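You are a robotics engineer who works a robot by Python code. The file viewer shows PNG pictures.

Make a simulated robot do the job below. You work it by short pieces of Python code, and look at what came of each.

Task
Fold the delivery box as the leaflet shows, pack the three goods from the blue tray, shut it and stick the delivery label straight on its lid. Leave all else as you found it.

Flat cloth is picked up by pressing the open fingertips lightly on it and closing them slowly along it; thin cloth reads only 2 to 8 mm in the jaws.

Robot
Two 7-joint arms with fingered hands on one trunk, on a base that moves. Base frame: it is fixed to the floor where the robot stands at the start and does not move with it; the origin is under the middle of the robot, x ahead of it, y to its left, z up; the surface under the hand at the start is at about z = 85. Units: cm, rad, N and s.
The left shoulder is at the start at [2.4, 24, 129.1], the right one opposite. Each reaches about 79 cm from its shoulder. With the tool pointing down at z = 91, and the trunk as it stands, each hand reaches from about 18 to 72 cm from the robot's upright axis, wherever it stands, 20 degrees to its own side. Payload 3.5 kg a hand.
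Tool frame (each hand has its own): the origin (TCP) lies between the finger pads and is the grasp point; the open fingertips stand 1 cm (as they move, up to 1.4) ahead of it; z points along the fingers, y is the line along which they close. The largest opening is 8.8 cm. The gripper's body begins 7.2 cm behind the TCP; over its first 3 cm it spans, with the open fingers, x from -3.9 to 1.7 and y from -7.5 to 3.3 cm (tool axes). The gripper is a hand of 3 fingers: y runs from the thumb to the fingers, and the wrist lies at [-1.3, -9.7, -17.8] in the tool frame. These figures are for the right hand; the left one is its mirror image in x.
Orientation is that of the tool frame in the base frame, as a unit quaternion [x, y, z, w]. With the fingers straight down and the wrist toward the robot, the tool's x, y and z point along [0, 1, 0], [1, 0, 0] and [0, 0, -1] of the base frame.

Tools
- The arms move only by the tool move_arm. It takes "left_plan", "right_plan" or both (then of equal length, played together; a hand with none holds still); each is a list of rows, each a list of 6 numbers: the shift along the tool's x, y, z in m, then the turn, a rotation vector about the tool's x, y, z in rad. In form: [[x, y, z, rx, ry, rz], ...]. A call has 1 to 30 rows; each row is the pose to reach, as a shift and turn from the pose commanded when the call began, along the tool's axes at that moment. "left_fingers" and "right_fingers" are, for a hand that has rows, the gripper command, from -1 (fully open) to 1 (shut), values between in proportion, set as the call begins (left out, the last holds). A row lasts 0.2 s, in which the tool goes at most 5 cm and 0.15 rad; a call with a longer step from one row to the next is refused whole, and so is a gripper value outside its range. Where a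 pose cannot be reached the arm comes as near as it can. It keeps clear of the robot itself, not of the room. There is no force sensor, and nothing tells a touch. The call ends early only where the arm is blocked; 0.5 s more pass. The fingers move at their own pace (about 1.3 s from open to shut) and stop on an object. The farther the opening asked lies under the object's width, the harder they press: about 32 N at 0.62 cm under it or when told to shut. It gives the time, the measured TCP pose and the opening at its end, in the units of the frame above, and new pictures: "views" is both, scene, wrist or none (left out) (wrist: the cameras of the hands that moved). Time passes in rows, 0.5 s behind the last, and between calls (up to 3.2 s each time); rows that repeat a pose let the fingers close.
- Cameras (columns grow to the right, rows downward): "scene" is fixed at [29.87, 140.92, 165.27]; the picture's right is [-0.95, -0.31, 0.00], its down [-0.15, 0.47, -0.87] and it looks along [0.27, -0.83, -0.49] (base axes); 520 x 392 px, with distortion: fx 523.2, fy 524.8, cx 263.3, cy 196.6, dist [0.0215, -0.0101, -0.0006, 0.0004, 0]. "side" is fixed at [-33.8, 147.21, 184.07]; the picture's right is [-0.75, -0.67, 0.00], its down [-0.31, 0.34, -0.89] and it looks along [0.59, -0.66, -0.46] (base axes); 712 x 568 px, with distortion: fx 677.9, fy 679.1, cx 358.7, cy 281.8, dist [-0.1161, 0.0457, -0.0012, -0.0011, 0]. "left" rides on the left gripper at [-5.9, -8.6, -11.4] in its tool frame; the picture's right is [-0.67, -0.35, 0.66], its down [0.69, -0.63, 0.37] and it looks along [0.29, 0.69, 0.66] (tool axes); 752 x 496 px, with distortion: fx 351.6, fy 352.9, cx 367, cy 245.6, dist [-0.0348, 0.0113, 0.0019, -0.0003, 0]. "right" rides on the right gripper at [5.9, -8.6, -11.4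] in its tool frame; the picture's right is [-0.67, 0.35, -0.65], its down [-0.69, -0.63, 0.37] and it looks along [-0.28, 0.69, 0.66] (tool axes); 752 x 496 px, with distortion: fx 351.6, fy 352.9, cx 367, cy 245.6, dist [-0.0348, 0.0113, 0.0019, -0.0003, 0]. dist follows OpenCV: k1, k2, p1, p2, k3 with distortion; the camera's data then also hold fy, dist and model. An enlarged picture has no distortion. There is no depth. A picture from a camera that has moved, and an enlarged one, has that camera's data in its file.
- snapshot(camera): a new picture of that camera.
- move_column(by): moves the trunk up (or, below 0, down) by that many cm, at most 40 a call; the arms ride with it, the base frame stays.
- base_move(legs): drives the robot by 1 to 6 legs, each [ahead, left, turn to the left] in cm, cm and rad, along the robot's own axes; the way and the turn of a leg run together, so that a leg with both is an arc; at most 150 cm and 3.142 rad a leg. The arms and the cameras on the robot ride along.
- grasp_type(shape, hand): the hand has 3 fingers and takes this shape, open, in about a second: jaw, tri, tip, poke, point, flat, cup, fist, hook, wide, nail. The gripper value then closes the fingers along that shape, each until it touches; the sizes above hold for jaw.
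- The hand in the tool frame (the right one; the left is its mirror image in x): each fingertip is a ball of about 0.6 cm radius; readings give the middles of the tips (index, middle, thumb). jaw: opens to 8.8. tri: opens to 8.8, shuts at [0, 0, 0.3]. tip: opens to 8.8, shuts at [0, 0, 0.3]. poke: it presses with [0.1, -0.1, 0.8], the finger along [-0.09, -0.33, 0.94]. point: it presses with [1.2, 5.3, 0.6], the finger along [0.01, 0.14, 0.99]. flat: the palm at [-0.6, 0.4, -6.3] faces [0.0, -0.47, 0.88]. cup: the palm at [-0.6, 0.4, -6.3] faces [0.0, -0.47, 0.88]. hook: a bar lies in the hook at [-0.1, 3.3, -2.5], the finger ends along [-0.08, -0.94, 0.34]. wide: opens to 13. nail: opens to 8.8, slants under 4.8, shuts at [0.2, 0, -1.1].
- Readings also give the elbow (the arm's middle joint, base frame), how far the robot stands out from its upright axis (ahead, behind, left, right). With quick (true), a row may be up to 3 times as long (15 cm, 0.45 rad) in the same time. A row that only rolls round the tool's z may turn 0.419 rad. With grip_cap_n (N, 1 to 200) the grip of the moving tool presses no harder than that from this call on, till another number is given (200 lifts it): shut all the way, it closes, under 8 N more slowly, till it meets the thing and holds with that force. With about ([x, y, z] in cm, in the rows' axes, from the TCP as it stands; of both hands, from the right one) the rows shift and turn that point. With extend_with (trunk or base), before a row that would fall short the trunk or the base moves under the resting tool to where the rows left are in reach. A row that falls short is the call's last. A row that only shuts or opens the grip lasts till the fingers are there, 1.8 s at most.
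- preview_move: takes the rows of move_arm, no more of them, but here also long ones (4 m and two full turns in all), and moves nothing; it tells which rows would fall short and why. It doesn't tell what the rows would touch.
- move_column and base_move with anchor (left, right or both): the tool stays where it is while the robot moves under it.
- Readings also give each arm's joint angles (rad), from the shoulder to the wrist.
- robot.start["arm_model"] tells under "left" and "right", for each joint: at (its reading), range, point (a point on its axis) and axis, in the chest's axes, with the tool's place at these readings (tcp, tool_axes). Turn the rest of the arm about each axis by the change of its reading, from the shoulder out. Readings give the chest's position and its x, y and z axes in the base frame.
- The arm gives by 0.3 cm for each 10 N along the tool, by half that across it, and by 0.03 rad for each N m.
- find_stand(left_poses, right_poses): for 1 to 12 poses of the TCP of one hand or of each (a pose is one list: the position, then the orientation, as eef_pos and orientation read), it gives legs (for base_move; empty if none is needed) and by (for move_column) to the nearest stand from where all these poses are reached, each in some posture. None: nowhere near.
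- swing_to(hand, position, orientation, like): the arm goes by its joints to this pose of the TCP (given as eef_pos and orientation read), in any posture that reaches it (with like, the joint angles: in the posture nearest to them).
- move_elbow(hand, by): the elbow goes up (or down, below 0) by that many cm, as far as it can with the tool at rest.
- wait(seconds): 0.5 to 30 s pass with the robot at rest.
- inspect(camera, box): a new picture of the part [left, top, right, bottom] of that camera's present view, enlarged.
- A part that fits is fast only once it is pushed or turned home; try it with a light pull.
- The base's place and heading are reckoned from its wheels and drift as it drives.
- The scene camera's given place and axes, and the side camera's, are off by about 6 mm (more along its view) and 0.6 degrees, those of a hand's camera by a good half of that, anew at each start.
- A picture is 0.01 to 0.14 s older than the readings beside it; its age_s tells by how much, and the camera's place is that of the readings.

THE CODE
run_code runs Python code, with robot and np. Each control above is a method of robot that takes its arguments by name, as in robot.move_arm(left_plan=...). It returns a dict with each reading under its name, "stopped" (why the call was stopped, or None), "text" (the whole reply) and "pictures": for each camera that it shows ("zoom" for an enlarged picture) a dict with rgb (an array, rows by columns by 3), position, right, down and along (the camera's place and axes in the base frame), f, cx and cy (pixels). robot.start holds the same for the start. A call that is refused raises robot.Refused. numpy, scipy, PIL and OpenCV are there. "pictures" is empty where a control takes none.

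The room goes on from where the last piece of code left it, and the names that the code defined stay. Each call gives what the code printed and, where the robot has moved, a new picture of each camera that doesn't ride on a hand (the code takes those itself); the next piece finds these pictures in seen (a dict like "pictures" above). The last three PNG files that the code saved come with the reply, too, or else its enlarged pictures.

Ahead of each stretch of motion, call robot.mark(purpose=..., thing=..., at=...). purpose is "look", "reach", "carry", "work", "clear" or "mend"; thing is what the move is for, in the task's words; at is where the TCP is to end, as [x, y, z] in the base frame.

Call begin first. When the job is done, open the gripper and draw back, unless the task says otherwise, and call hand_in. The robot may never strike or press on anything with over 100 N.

Request:
begin()

```text
The code runs in /workdir/runs/start0.
t: 0.0
left_eef_pos: [39.42, 9.57, 105.99]
left_orientation: [0.707, 0.707, 0.0, 0.0]
left_width: 8.76
left_shape: jaw
left_fingertips: [[-0.5, 4.91, 0.23], [0.89, 4.99, 0.26], [0.0, -5.0, 0.07]]
left_joint angles: [0.361, -0.063, -0.356, 2.25, 0.827, -2.597, 1.388]
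left_elbow: [14.43, 20.08, 101.55]
right_eef_pos: [41.05, -22.43, 111.15]
right_orientation: [0.707, 0.707, 0.0, 0.0]
right_width: 8.73
right_shape: jaw
right_fingertips: [[0.47, 4.96, 0.23], [-0.9, 5.08, 0.32], [0.06, -5.0, 0.15]]
right_joint angles: [0.485, 0.473, -0.093, 2.328, 1.632, -2.763, 1.731]
right_elbow: [18.52, -35.87, 106.59]
trunk travel left (down, up): [-36.5, 9.0]
robot x, y, heading: [0.42, -0.09, -0.0]
stands out: [47.4, 23.0, 30.1, 42.8]
chest position: [-2.05, -0.07, 129.04]
chest axes: [[0.9997, 0.0, -0.0245], [0.0, 1.0, 0.0007], [0.0245, -0.0007, 0.9997]]
at 0 s; pictures: scene, side
```

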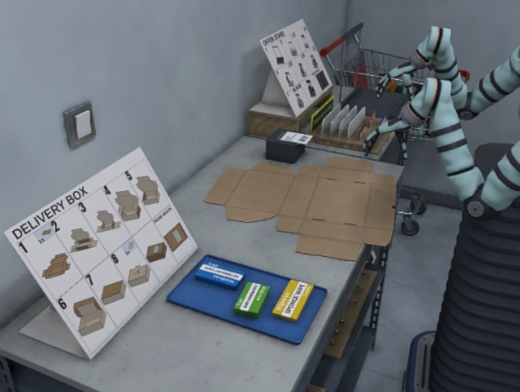

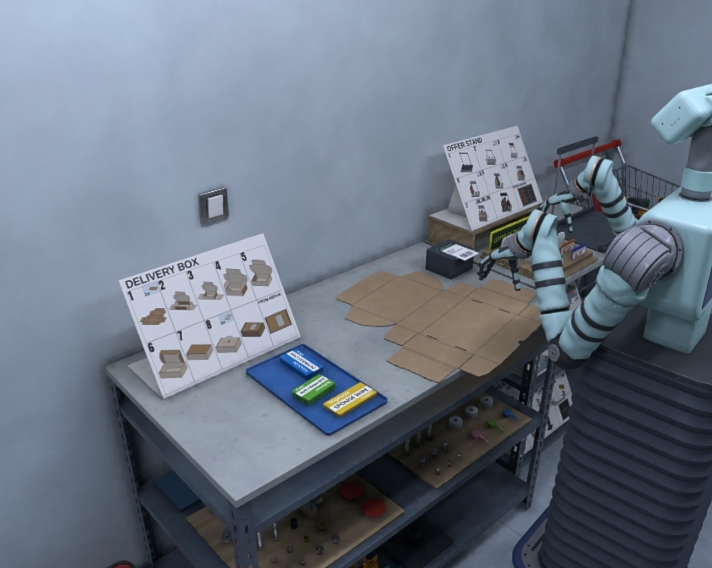

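```python
from PIL import Image
import cv2, json
print(robot.start.keys())
print(robot.start['arm_model'])
def save(p,name,scale=1):
    im=Image.fromarray(p['rgb'])
    if scale!=1: im=im.resize((int(im.width*scale),int(im.height*scale)),Image.LANCZOS)
    im.save(name)
r=robot.inspect(camera='scene',box=[0,140,210,365]); z1=r['pictures']['zoom']; save(z1,'z1.png')
print({k:v for k,v in z1.items() if k!='rgb'}, z1['rgb'].shape)
r=robot.inspect(camera='side',box=[110,225,310,405]); z2=r['pictures']['zoom']; save(z2,'z2.png')
r=robot.inspect(camera='scene',box=[190,115,410,280]); z3=r['pictures']['zoom']; save(z3,'z3.png')
```

```text
dict_keys(['stopped', 'text', 't', 'left_eef_pos', 'left_orientation', 'left_width', 'left_shape', 'left_fingertips', 'left_joint angles', 'left_elbow', 'right_eef_pos', 'right_orientation', 'right_width', 'right_shape', 'right_fingertips', 'right_joint angles', 'right_elbow', 'trunk travel left (down, up)', 'robot x, y, heading', 'stands out', 'chest position', 'chest axes', 'pictures', 'arm_model'])
{'left': {'at': [0.36093, -0.06318, -0.35675, 2.24955, 0.82781, -2.5974, 1.38806], 'range': [[-1.15192, 2.96706], [-0.40143, 2.56563], [-2.56563, 2.56563], [0.03491, 2.51327], [-2.86234, 2.86234], [-2.86234, 2.86234], [-3.00197, 3.00197]], 'point': [[3.79, 17.39, 0.1], [4.49, 24.09, 0.22], [7.49, 23.35, -8.27], [16.89, 20.35, -27.12], [23.16, 16.67, -20.87], [31.71, 10.96, -4.37], [35.12, 10.95, -8.68]], 'axis': [[0.0005, -0.9555, -0.2949], [0.935, -0.1042, 0.339], [-0.3317, 0.0815, 0.9399], [-0.4441, -0.8924, -0.0793], [-0.4395, 0.2942, -0.8487], [-0.9779, -0.1575, -0.1375], [-0.6217, 0.0005, 0.7833]], 'slides': [False, False, False, False, False, False, False], 'tcp': [41.84, 9.68, -21.9], 'tool_axes': [[-0.0001, 1.0, -0.0007], [0.9997, 0.0001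, 0.0251], [0.0251, -0.0007, -0.9997]]}, 'right': {'at': [0.48485, 0.47246, -0.09268, 2.32897, 1.63206, -2.76198, 1.73067], 'range': [[-1.15192, 2.96706], [-0.40143, 2.56563], [-2.56563, 2.56563], [0.03491, 2.51327], [-2.86234, 2.86234], [-2.86234, 2.86234], [-3.00197, 3.00197]], 'point': [[3.79, -17.21, 0.13], [4.72, -23.88, 0.35], [8.88, -27.7, -6.7], [21.15, -35.96, -22.0], [26.88, -32.28, -15.23], [33.25, -23.53, 0.91], [36.67, -23.54, -3.4]], 'axis': [[-0.0005, -0.9551, 0.2962], [-0.884, -0.138, -0.4466], [0.4604, -0.422, -0.781], [0.0015, -0.8794, 0.4761], [0.328, 0.4502, 0.8305], [0.9805, 0.1379, 0.1402], [0.6222, -0.0005, -0.7829]], 'slides': [False, False, False, False, False, False, False], 'tcp': [43.39, -22.28, -16.62], 'tool_axes': [[0.0, 1.0, -0.0006], [0.9997, 0.0, 0.0258], [0.0258, -0.0006, -0.9997]]}}
{'position': array([ 29.87, 140.92, 165.27]), 'right': array([-0.9498, -0.3129,  0.    ]), 'down': array([-0.1547,  0.4694, -0.8693]), 'along': array([ 0.272 , -0.8257, -0.4942]), 'f': 914.6, 'cx': 459.6, 'cy': 98.5, 'age_s': 0.05} (392, 520, 3)
at 0 s; pictures: z1.png, z2.png, z3.png
```

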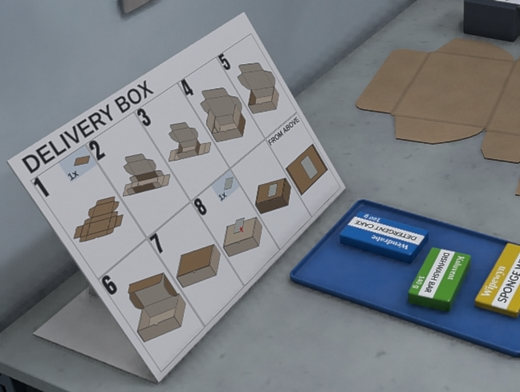

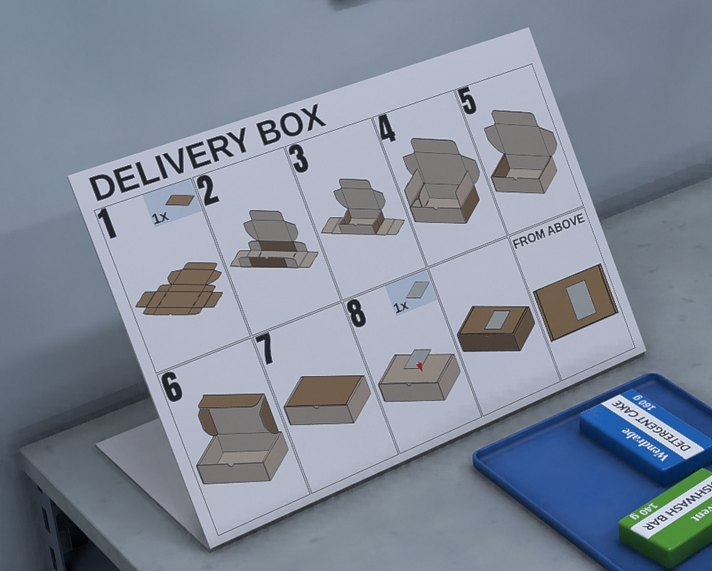

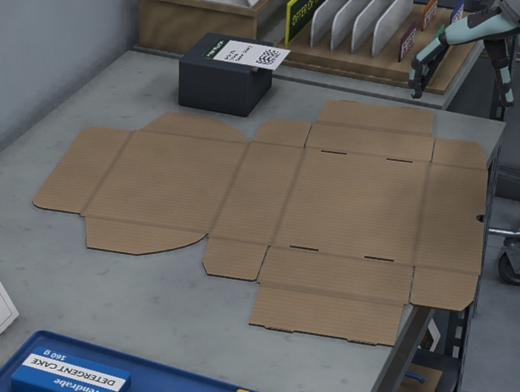

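```python
def zoom(cam,box,name,scale=1):
    r=robot.inspect(camera=cam,box=box); z=r['pictures']['zoom']; save(z,name,scale); return z
za=zoom('side',[130,265,210,335],'z1.png',1.5)
zb=zoom('side',[190,250,280,315],'z2.png',1.5)
zc=zoom('side',[145,315,245,390],'z3.png',1.5)
```

```text
at 0 s; pictures: z1.png, z2.png, z3.png
```

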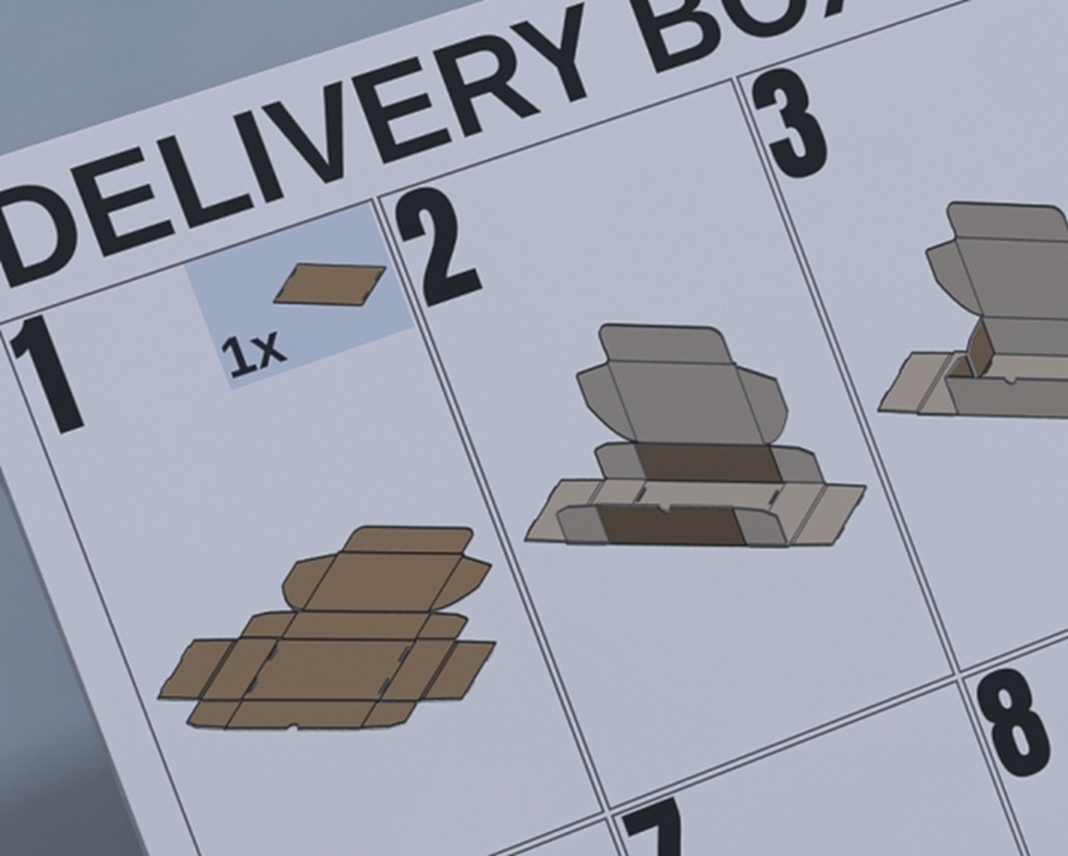

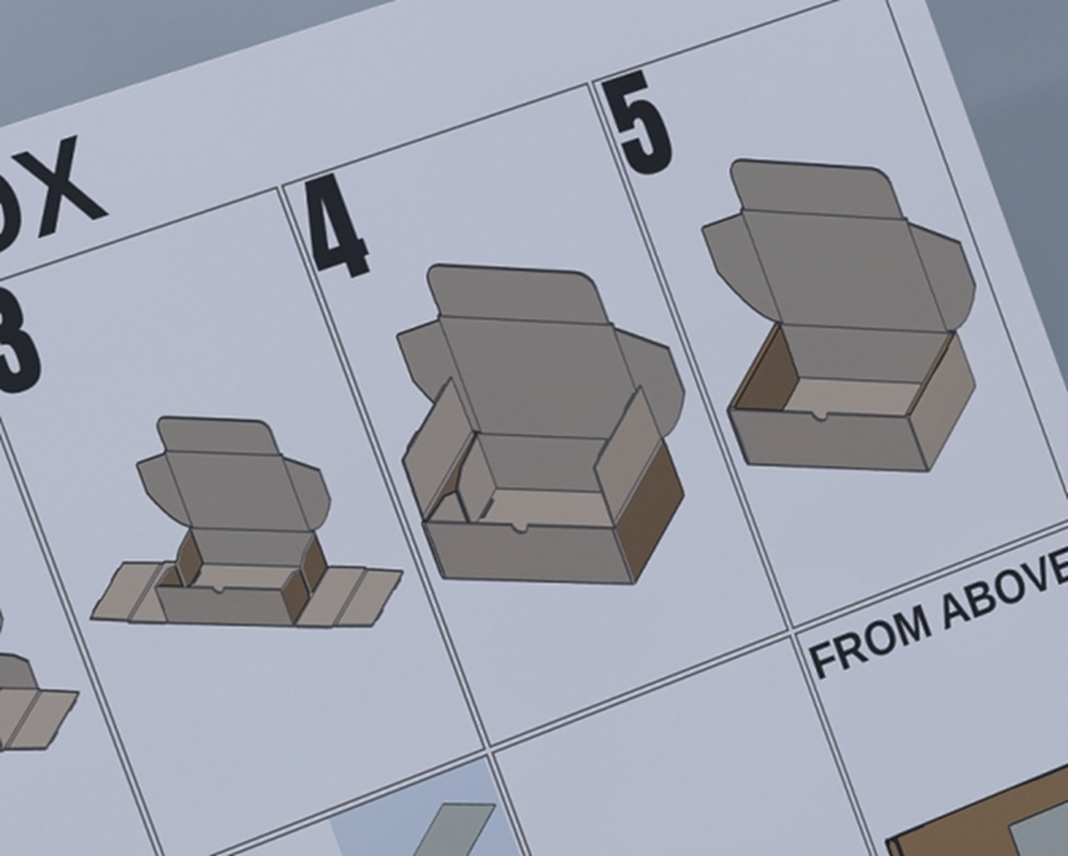

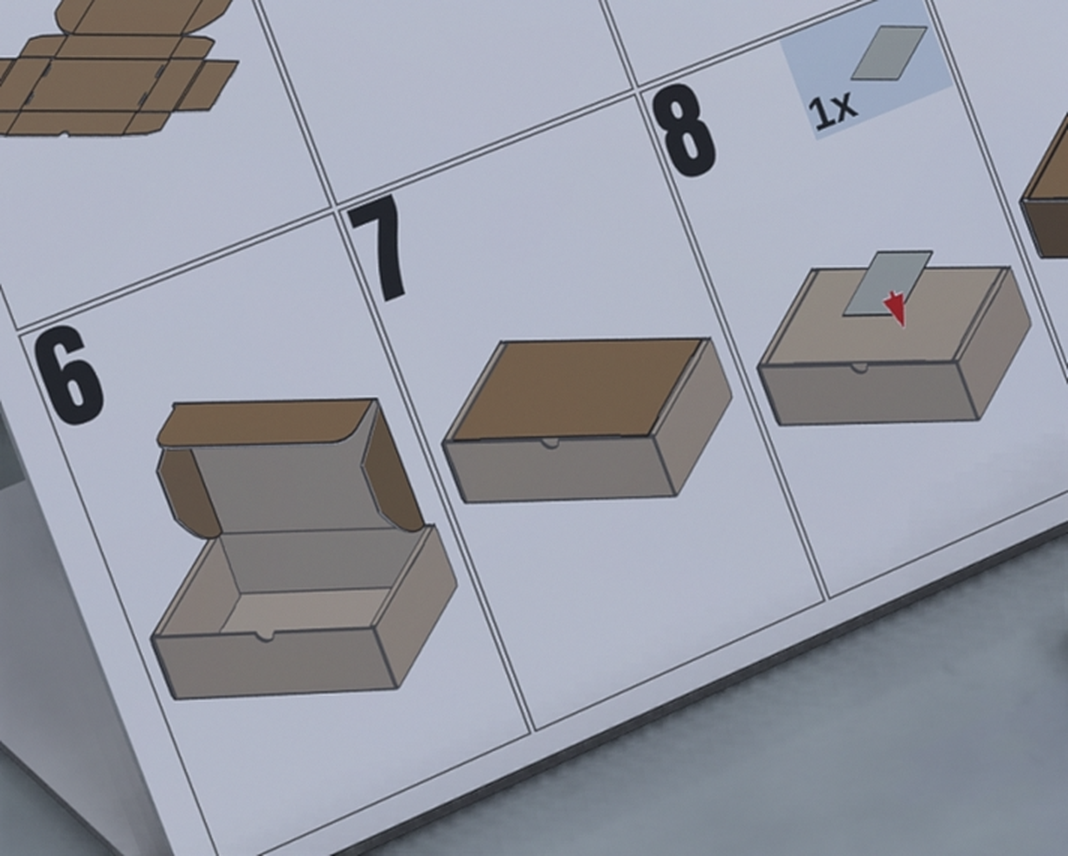

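```python
zd=zoom('side',[225,285,305,360],'z1.png',1.3)
L0=robot.snapshot(camera='left')['pictures']['left']; save(L0,'z2.png',1.4)
R0=robot.snapshot(camera='right')['pictures']['right']; save(R0,'z3.png',1.4)
print({k:v for k,v in L0.items() if k!='rgb'})
print({k:v for k,v in R0.items() if k!='rgb'})
```

```text
{'position': array([ 30.65,   3.41, 117.31]), 'right': array([-0.3492, -0.6683, -0.6569]), 'down': array([-0.6301,  0.6862, -0.3633]), 'along': array([ 0.6935,  0.2871, -0.6607]), 'f': 351.6, 'cx': 367.0, 'cy': 245.6, 'fy': 352.9, 'dist': array([-0.0348,  0.0113,  0.0019, -0.0003,  0.    ]), 'model': 'radial', 'age_s': 0.025}
{'position': array([ 32.4 , -16.48, 122.39]), 'right': array([ 0.349 , -0.6708,  0.6544]), 'down': array([-0.6284, -0.6856, -0.3676]), 'along': array([ 0.6952, -0.283 , -0.6607]), 'f': 351.6, 'cx': 367.0, 'cy': 245.6, 'fy': 352.9, 'dist': array([-0.0348,  0.0113,  0.0019, -0.0003,  0.    ]), 'model': 'radial', 'age_s': 0.033}
at 0 s; pictures: z1.png, z2.png, z3.png
```

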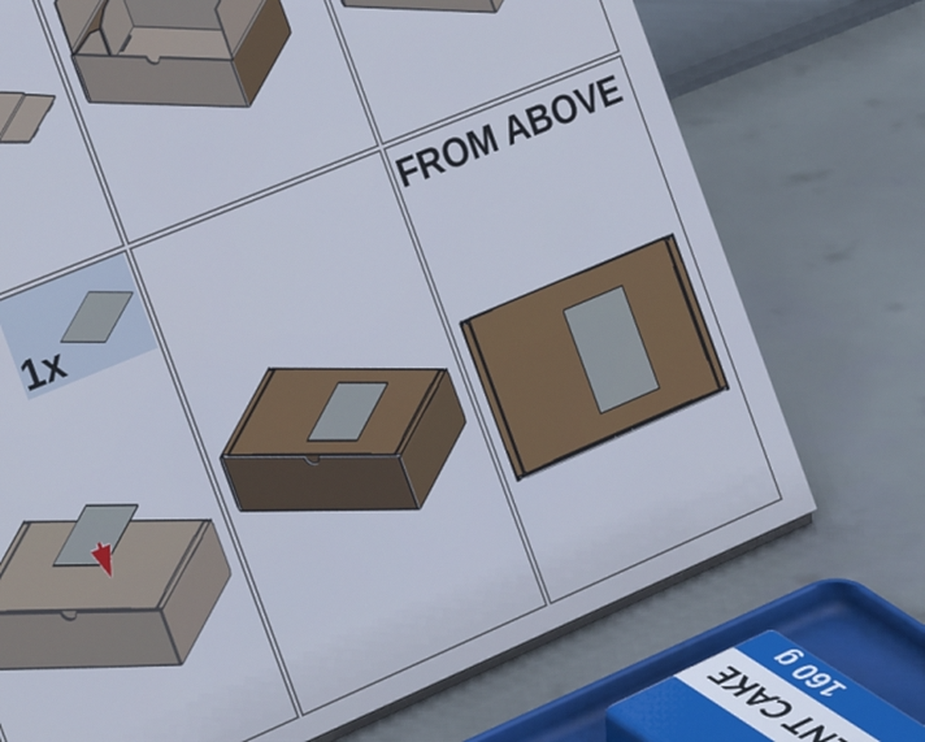

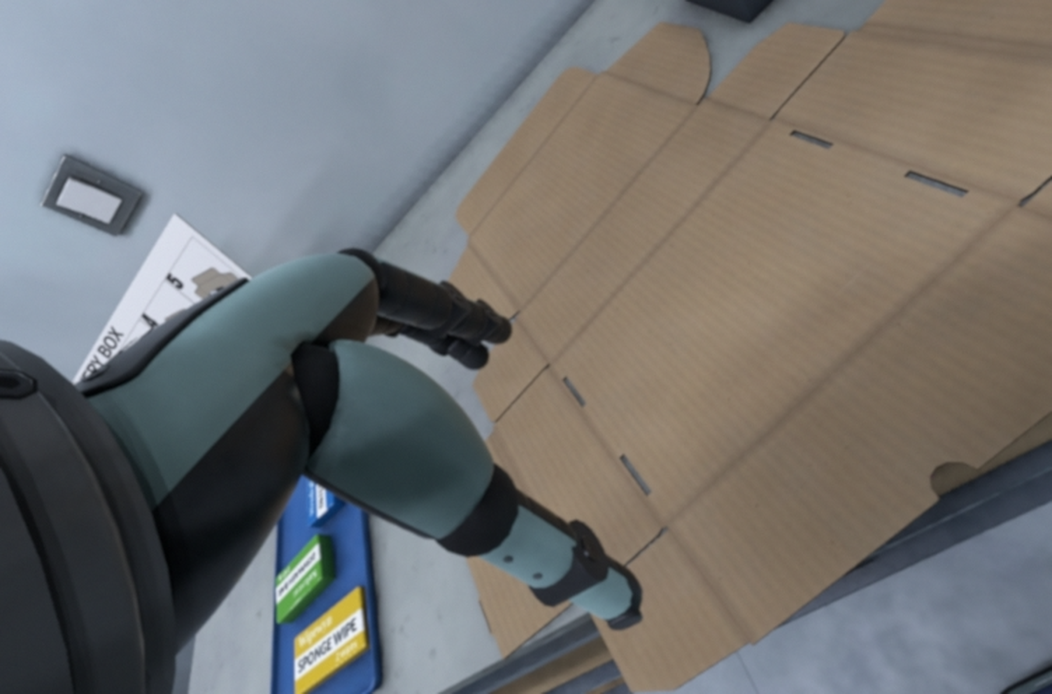

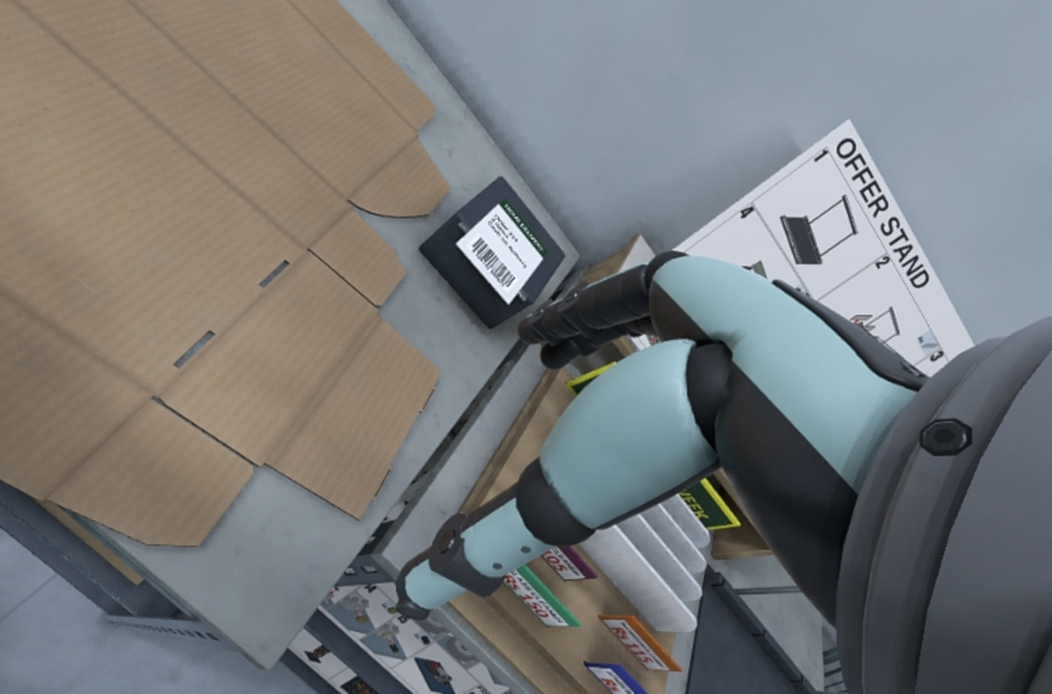

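```python
from scipy.spatial.transform import Rotation as Rot, Slerp
def camR(p):
    R=np.array([p['right'],p['down'],p['along']],float)
    u,s,vt=np.linalg.svd(R); return u@vt
def KD(p):
    K=np.array([[p['f'],0,p['cx']],[0,p.get('fy',p['f']),p['cy']],[0,0,1.]])
    return K,np.array(p.get('dist',np.zeros(5)),float)
def proj(P,p):
    P=np.atleast_2d(np.array(P,float)); K,D=KD(p)
    Q=(P-p['position'])@camR(p).T
    x=Q[:,0]/Q[:,2]; y=Q[:,1]/Q[:,2]; r2=x*x+y*y
    k=1+D[0]*r2+D[1]*r2**2+D[4]*r2**3
    xd=x*k+2*D[2]*x*y+D[3]*(r2+2*x*x); yd=y*k+D[2]*(r2+2*y*y)+2*D[3]*x*y
    uv=np.c_[K[0,0]*xd+K[0,2],K[1,1]*yd+K[1,2]]
    uv[Q[:,2]<=0]=-1e4
    return uv
def ray(uv,p):
    K,D=KD(p)
    n=cv2.undistortPoints(np.array([[uv]],float),K,D)[0,0]
    d=camR(p).T@np.array([n[0],n[1],1]); return np.array(p['position'],float),d/np.linalg.norm(d)
def onz(uv,p,z):
    o,d=ray(uv,p); return o+d*(z-o[2])/d[2]
def onplane(uv,p,P0,n):
    o,d=ray(uv,p); n=np.array(n,float); return o+d*((np.array(P0)-o)@n)/(d@n)
def tri(*obs):
    A=np.zeros((3,3)); b=np.zeros(3); rs=[]
    for uv,p in obs:
        o,d=ray(uv,p); M=np.eye(3)-np.outer(d,d); A+=M; b+=M@o; rs.append((o,M))
    X=np.linalg.solve(A,b); return X,[float(np.linalg.norm(M@(X-o))) for o,M in rs]
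def ortho(p,z,xr,yr,s=12,grid=5):
    # picture: up = +x, left = +y
    xs=np.arange(xr[1],xr[0],-1/s); ys=np.arange(yr[1],yr[0],-1/s)
    X,Y=np.meshgrid(xs,ys,indexing='ij')
    uv=proj(np.c_[X.ravel(),Y.ravel(),np.full(X.size,z)],p).astype(np.float32)
    im=cv2.remap(p['rgb'],uv[:,0].reshape(X.shape),uv[:,1].reshape(X.shape),cv2.INTER_CUBIC)
    im=np.ascontiguousarray(im)
    if grid:
        for x in range(int(np.ceil(xr[0]/grid)*grid),int(xr[1])+1,grid):
            r=int(round((xr[1]-x)*s)); cv2.line(im,(0,r),(10,r),(255,0,0),1); cv2.putText(im,str(x),(12,r+4),0,0.4,(255,255,0),1)
            for y in range(int(np.ceil(yr[0]/grid)*grid),int(yr[1])+1,grid):
                c=int(round((yr[1]-y)*s)); cv2.drawMarker(im,(c,r),(255,0,0),0,5,1)
        for y in range(int(np.ceil(yr[0]/grid)*grid),int(yr[1])+1,grid):
            c=int(round((yr[1]-y)*s)); cv2.putText(im,str(y),(c-8,12),0,0.4,(255,255,0),1)
    return im
S0=robot.start['pictures']['scene']; D0=robot.start['pictures']['side']
print({k:v for k,v in S0.items() if k!='rgb'})
Image.fromarray(ortho(L0,85,(22,92),(-38,42),13)).save('z1.png')
Image.fromarray(ortho(R0,85,(22,92),(-38,42),13)).save('z2.png')
Image.fromarray(ortho(z3,85,(22,92),(-38,42),13)).save('z3.png')
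```

```text
{'position': array([ 29.87, 140.92, 165.27]), 'right': array([-0.9498, -0.3129,  0.    ]), 'down': array([-0.1547,  0.4694, -0.8693]), 'along': array([ 0.272 , -0.8257, -0.4942]), 'f': 523.2, 'cx': 263.3, 'cy': 196.6, 'fy': 524.8, 'dist': array([ 0.0215, -0.0101, -0.0006,  0.0004,  0.    ]), 'model': 'radial', 'age_s': 0.05}
at 0 s; pictures: z1.png, z2.png, z3.png
```

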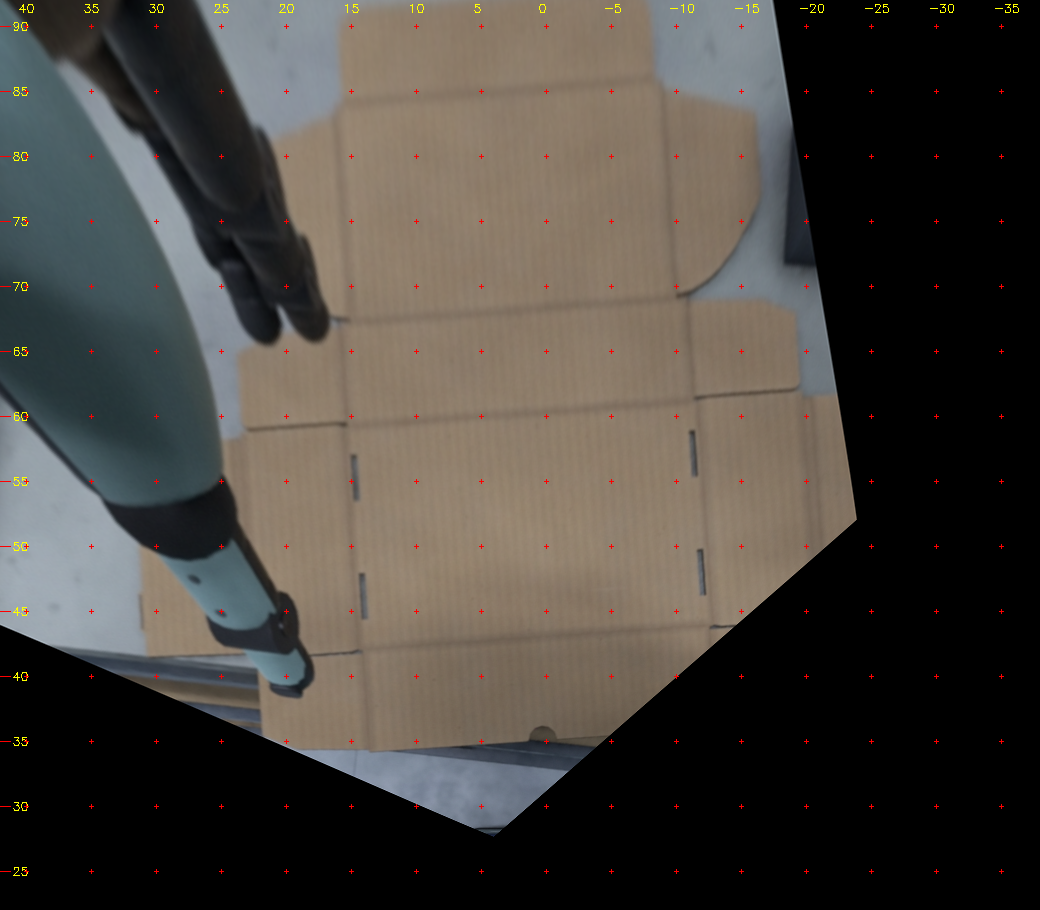

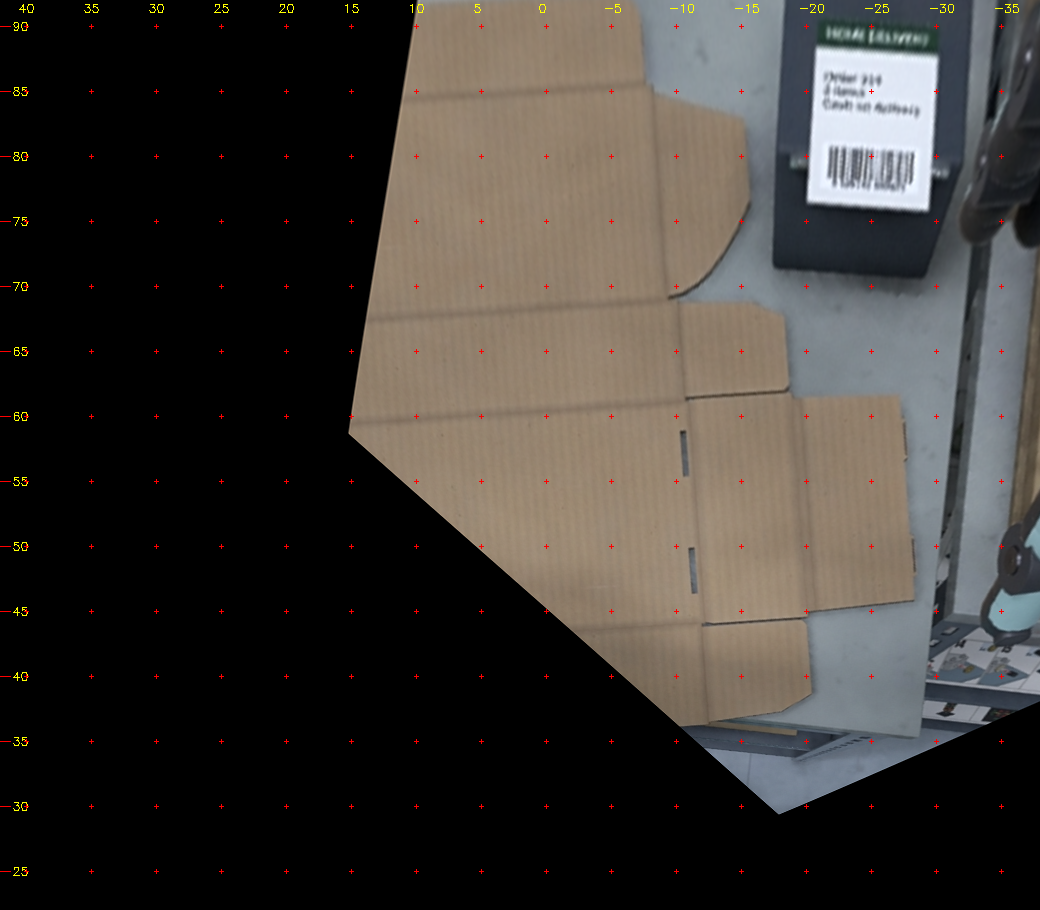

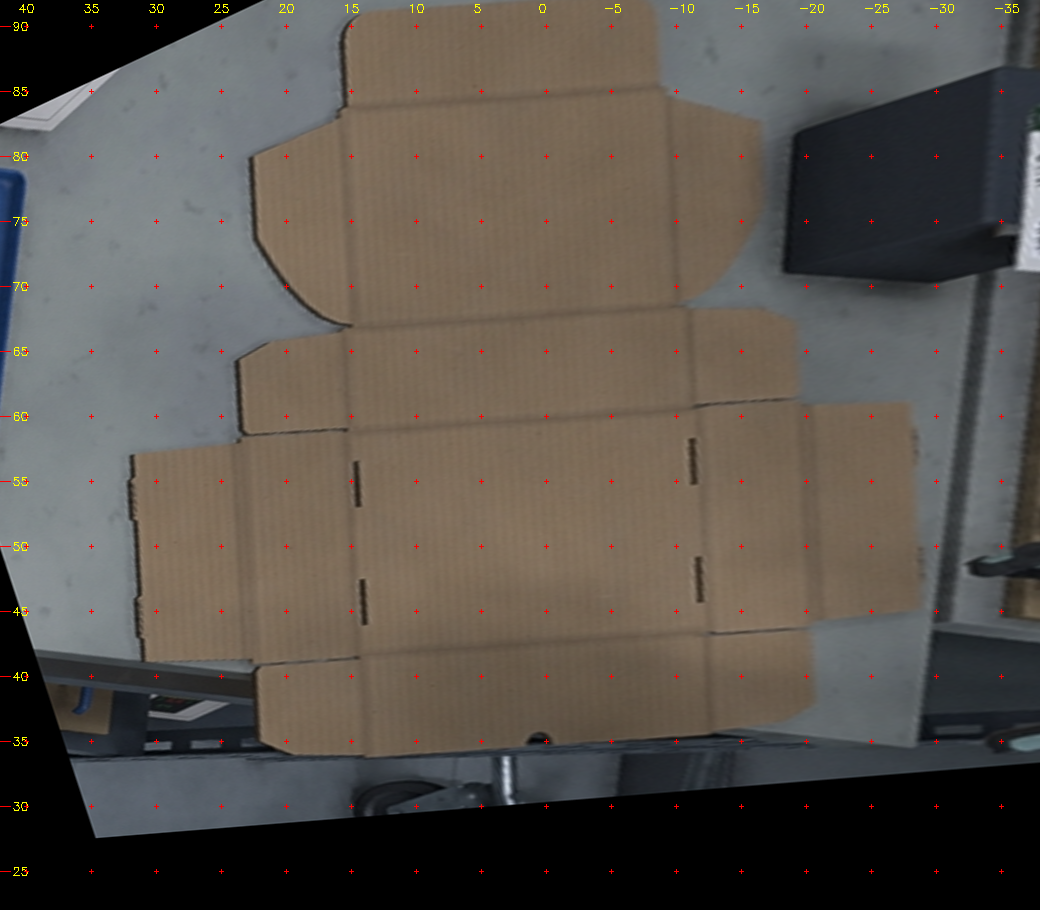

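```python
a=zoom('scene',[195,150,295,230],'z1.png',2)
b=zoom('scene',[270,195,400,275],'z2.png',2)
c=zoom('scene',[250,115,330,175],'z3.png',2)
```

```text
at 0 s; pictures: z1.png, z2.png, z3.png
```

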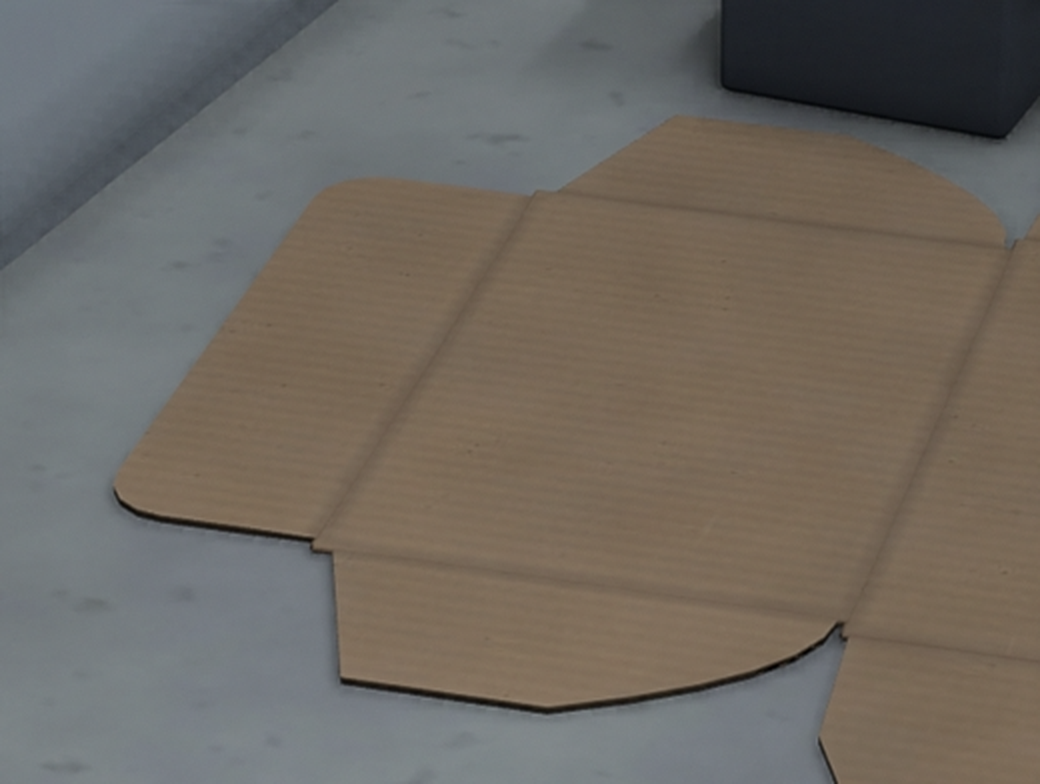

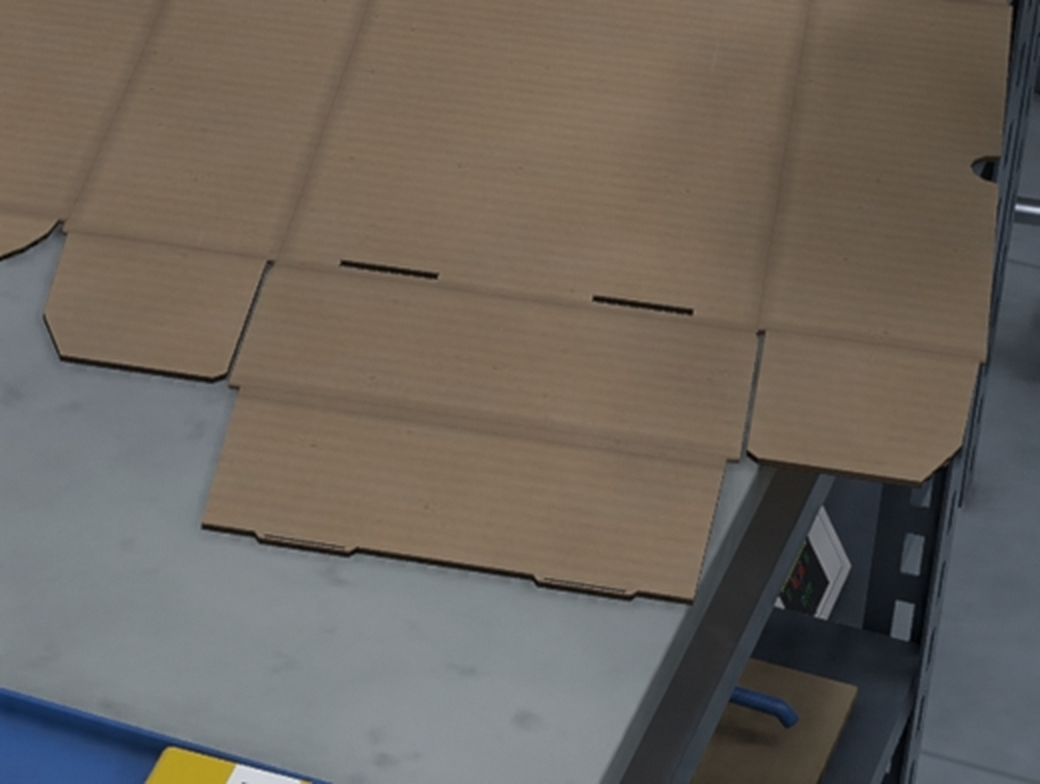

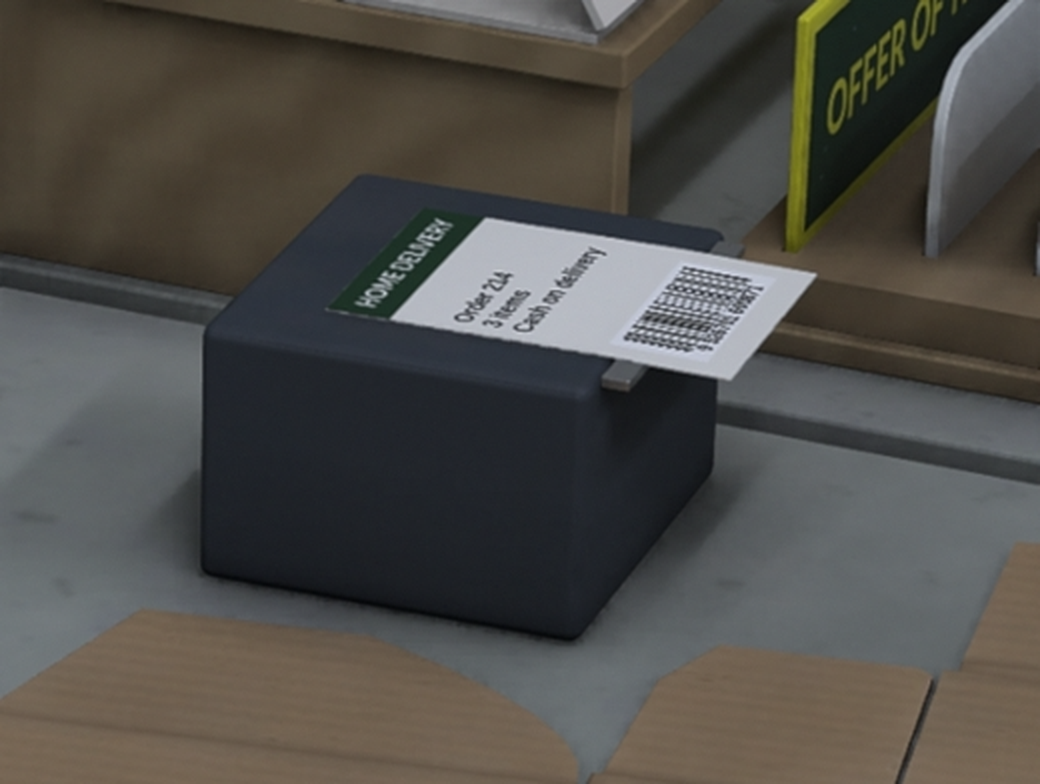

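```python
a=zoom('right',[280,110,440,280],'z1.png',1.5)
b=zoom('right',[100,130,340,400],'z2.png',1.5)
c=zoom('side',[465,140,650,310],'z3.png',1.5)
```

```text
at 0 s; pictures: z1.png, z2.png, z3.png
```

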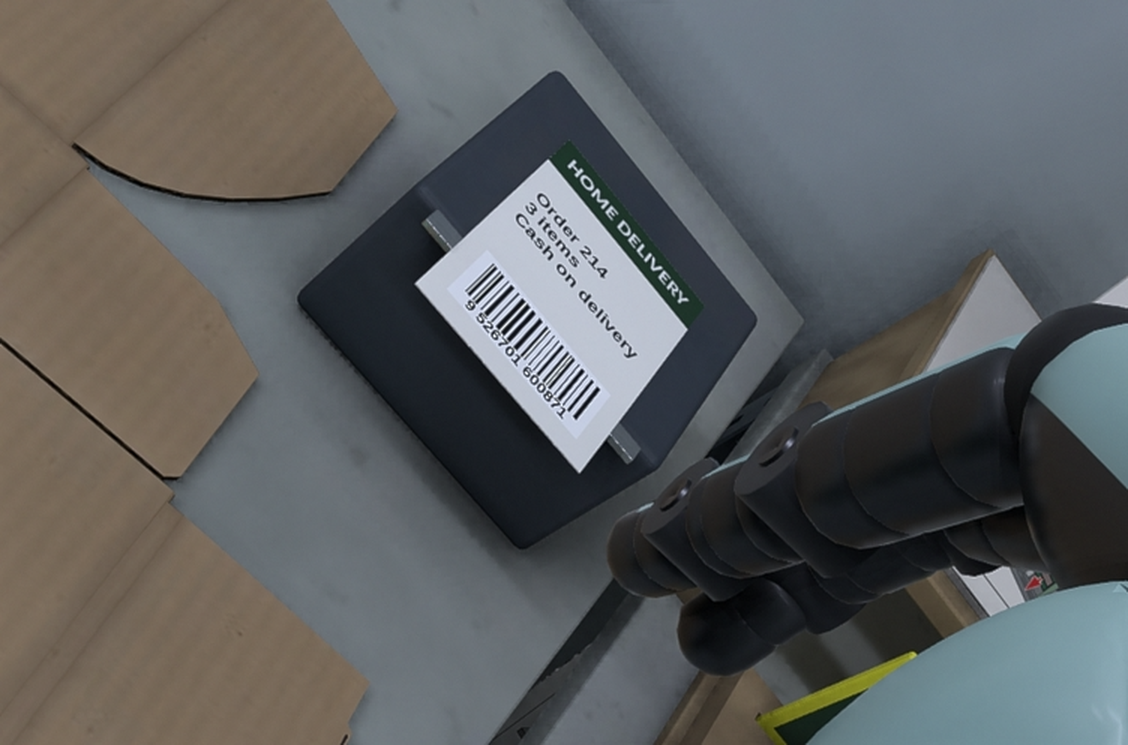

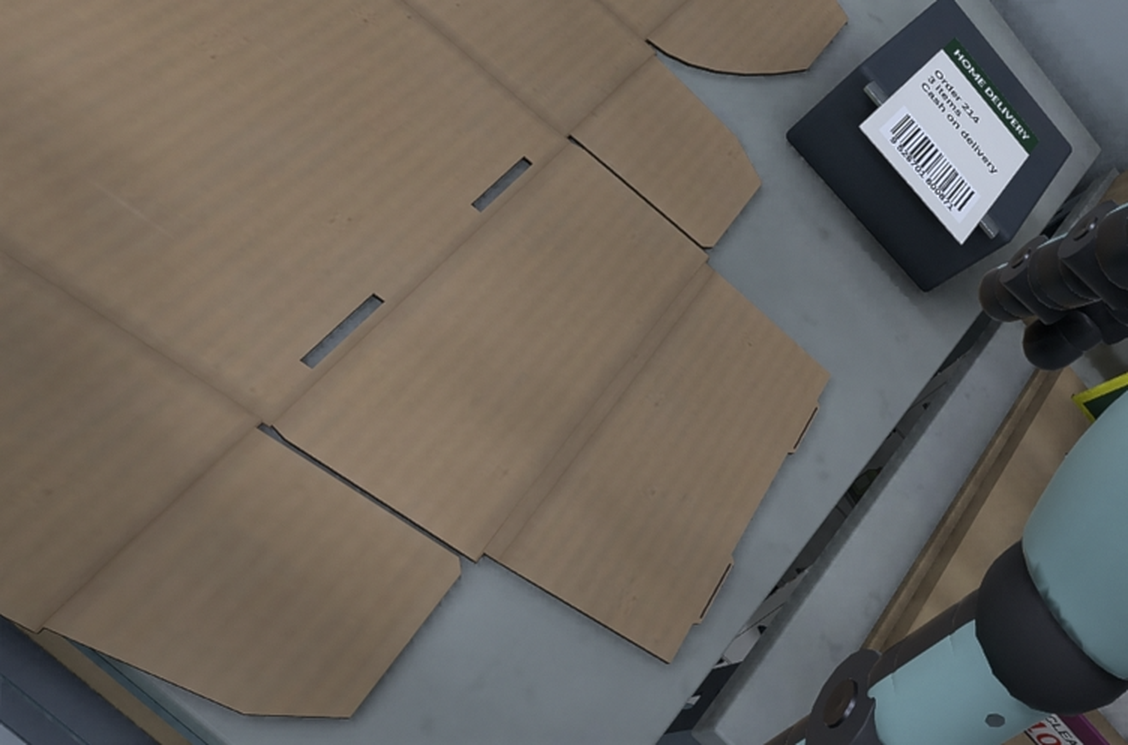

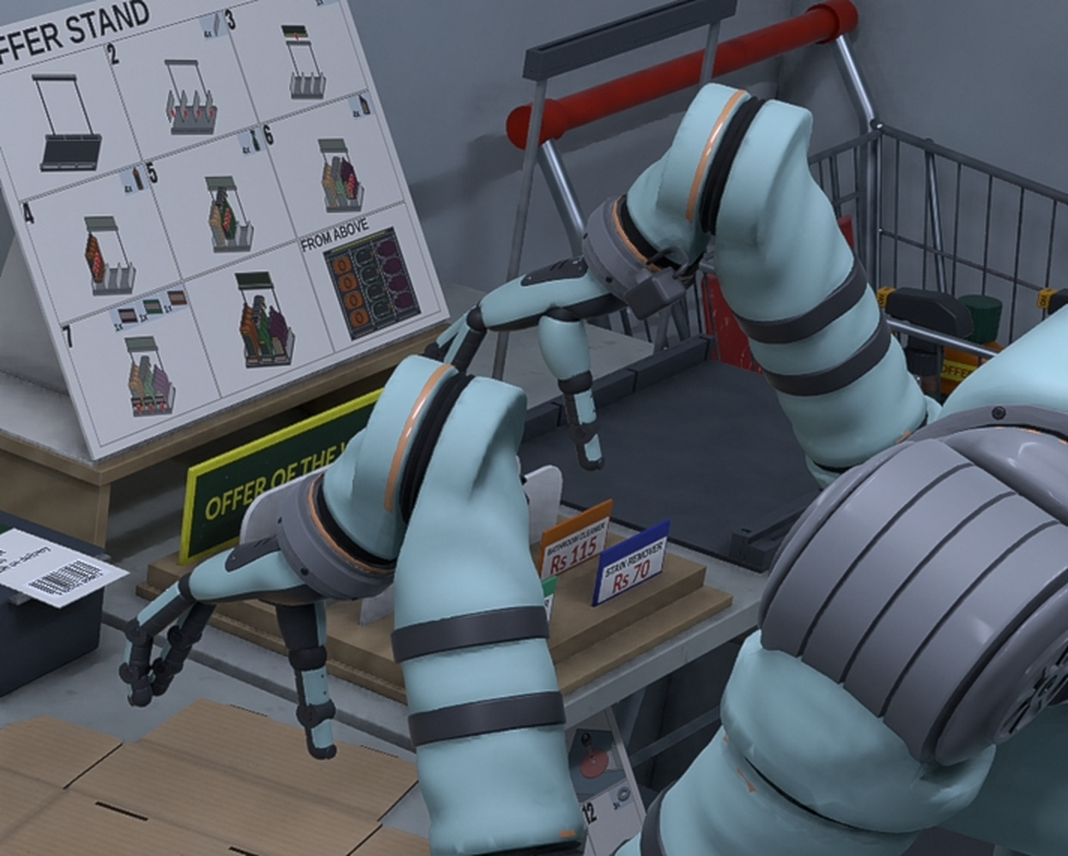

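```python
a=zoom('scene',[355,70,450,165],'z1.png',2)
b=zoom('left',[380,340,490,460],'z2.png',1.2)
c=zoom('left',[250,170,390,280],'z3.png',1.2)
```

```text
at 0 s; pictures: z1.png, z2.png, z3.png
```

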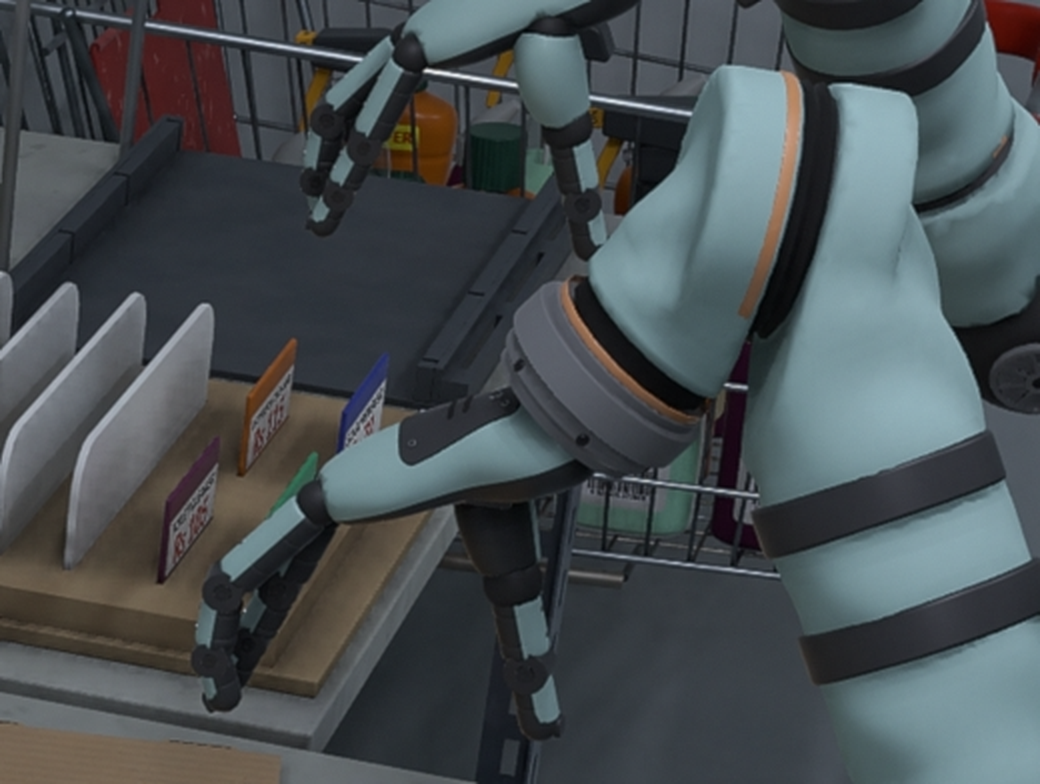

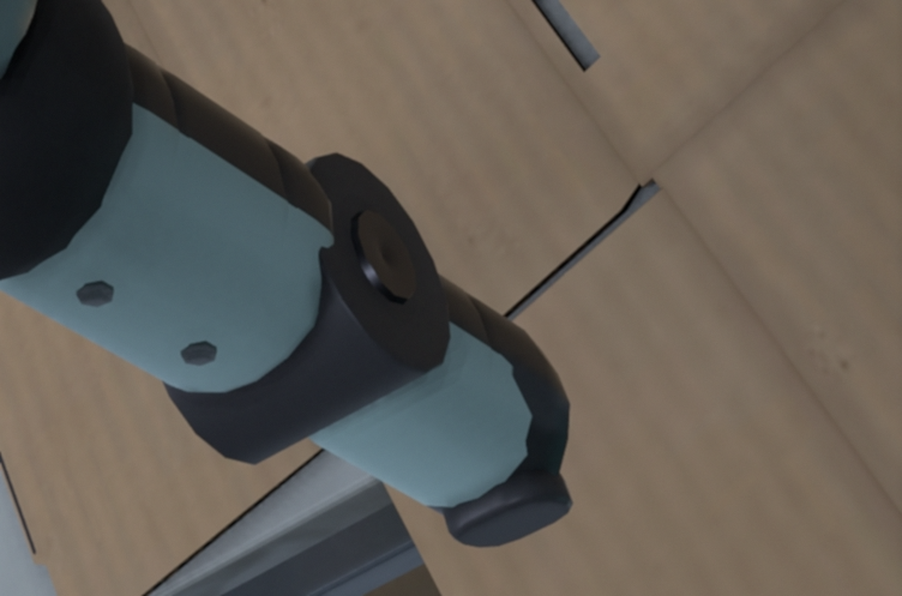

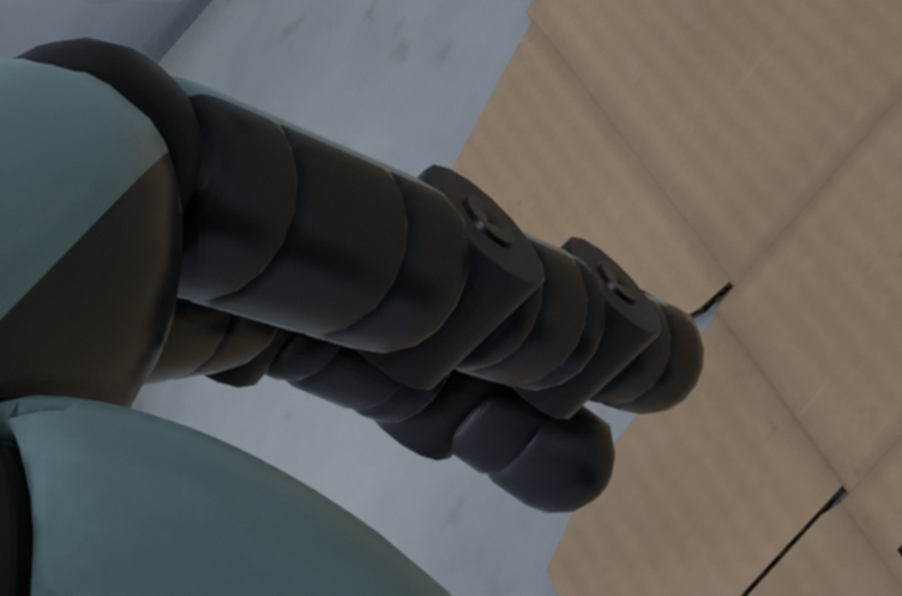

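```python
def zoomat(cam,P,half,base=None):
    # enlarged picture round 3D point P, half size in cm
    p=base if base is not None else robot.snapshot(camera=cam)['pictures'][cam]
    uv=proj(P,p)[0]; d=(np.array(P)-p['position'])@p['along']; h=half*p['f']/d
    H,W=p['rgb'].shape[:2]; hw=h*W/H
    box=[max(0,uv[0]-hw),max(0,uv[1]-h),min(W,uv[0]+hw),min(H,uv[1]+h)]
    box=[int(round(v)) for v in box]
    return robot.inspect(camera=cam,box=box)['pictures']['zoom']
def tiles(cam,box,nx,ny):
    out=[]; xs=np.linspace(box[0],box[2],nx+1); ys=np.linspace(box[1],box[3],ny+1)
    for i in range(nx):
        for j in range(ny):
            out.append(robot.inspect(camera=cam,box=[int(max(box[0],xs[i]-6)),int(max(box[1],ys[j]-6)),int(min(box[2],xs[i+1]+6)),int(min(box[3],ys[j+1]+6))])['pictures']['zoom'])
    return out
def mosaic(ps,z,xr,yr,s=12,grid=5):
    ims=[ortho(p,z,xr,yr,s,0) for p in ps]
    xs=np.arange(xr[1],xr[0],-1/s); ys=np.arange(yr[1],yr[0],-1/s)
    X,Y=np.meshgrid(xs,ys,indexing='ij'); PP=np.c_[X.ravel(),Y.ravel(),np.full(X.size,z)]
    best=np.full(X.shape,9.0); im=np.zeros(X.shape+(3,),np.uint8)
    for p,i in zip(ps,ims):
        uv=proj(PP,p); H,W=p['rgb'].shape[:2]
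        sc=np.maximum(abs(uv[:,0]/W-.5),abs(uv[:,1]/H-.5)).reshape(X.shape)
        m=(sc<best)&(sc<0.498); im[m]=i[m]; best[m]=sc[m]
    if grid:
        for x in range(int(np.ceil(xr[0]/grid)*grid),int(xr[1])+1,grid):
            r=int(round((xr[1]-x)*s)); cv2.putText(im,str(x),(2,r+4),0,0.4,(255,255,0),1)
            for y in range(int(np.ceil(yr[0]/grid)*grid),int(yr[1])+1,grid):
                c=int(round((yr[1]-y)*s)); cv2.drawMarker(im,(c,r),(255,0,0),0,5,1)
        for y in range(int(np.ceil(yr[0]/grid)*grid),int(yr[1])+1,grid):
            c=int(round((yr[1]-y)*s)); cv2.putText(im,str(y),(c-8,12),0,0.4,(255,255,0),1)
    return im
TS=tiles('scene',[150,110,420,350],3,3)
TL=tiles('left',[300,0,752,496],2,3)
TR=tiles('right',[0,0,440,496],2,3)
Image.fromarray(mosaic(TS,85.2,(30,95),(-35,35),16)).save('z1.png')
Image.fromarray(mosaic(TL,85.2,(30,95),(-35,35),16)).save('z2.png')
Image.fromarray(mosaic(TR,85.2,(30,95),(-35,35),16)).save('z3.png')
print(robot.snapshot(camera='scene')['t'] if 't' in robot.snapshot(camera='scene') else '')
```

```text
at 0 s; pictures: z1.png, z2.png, z3.png
```

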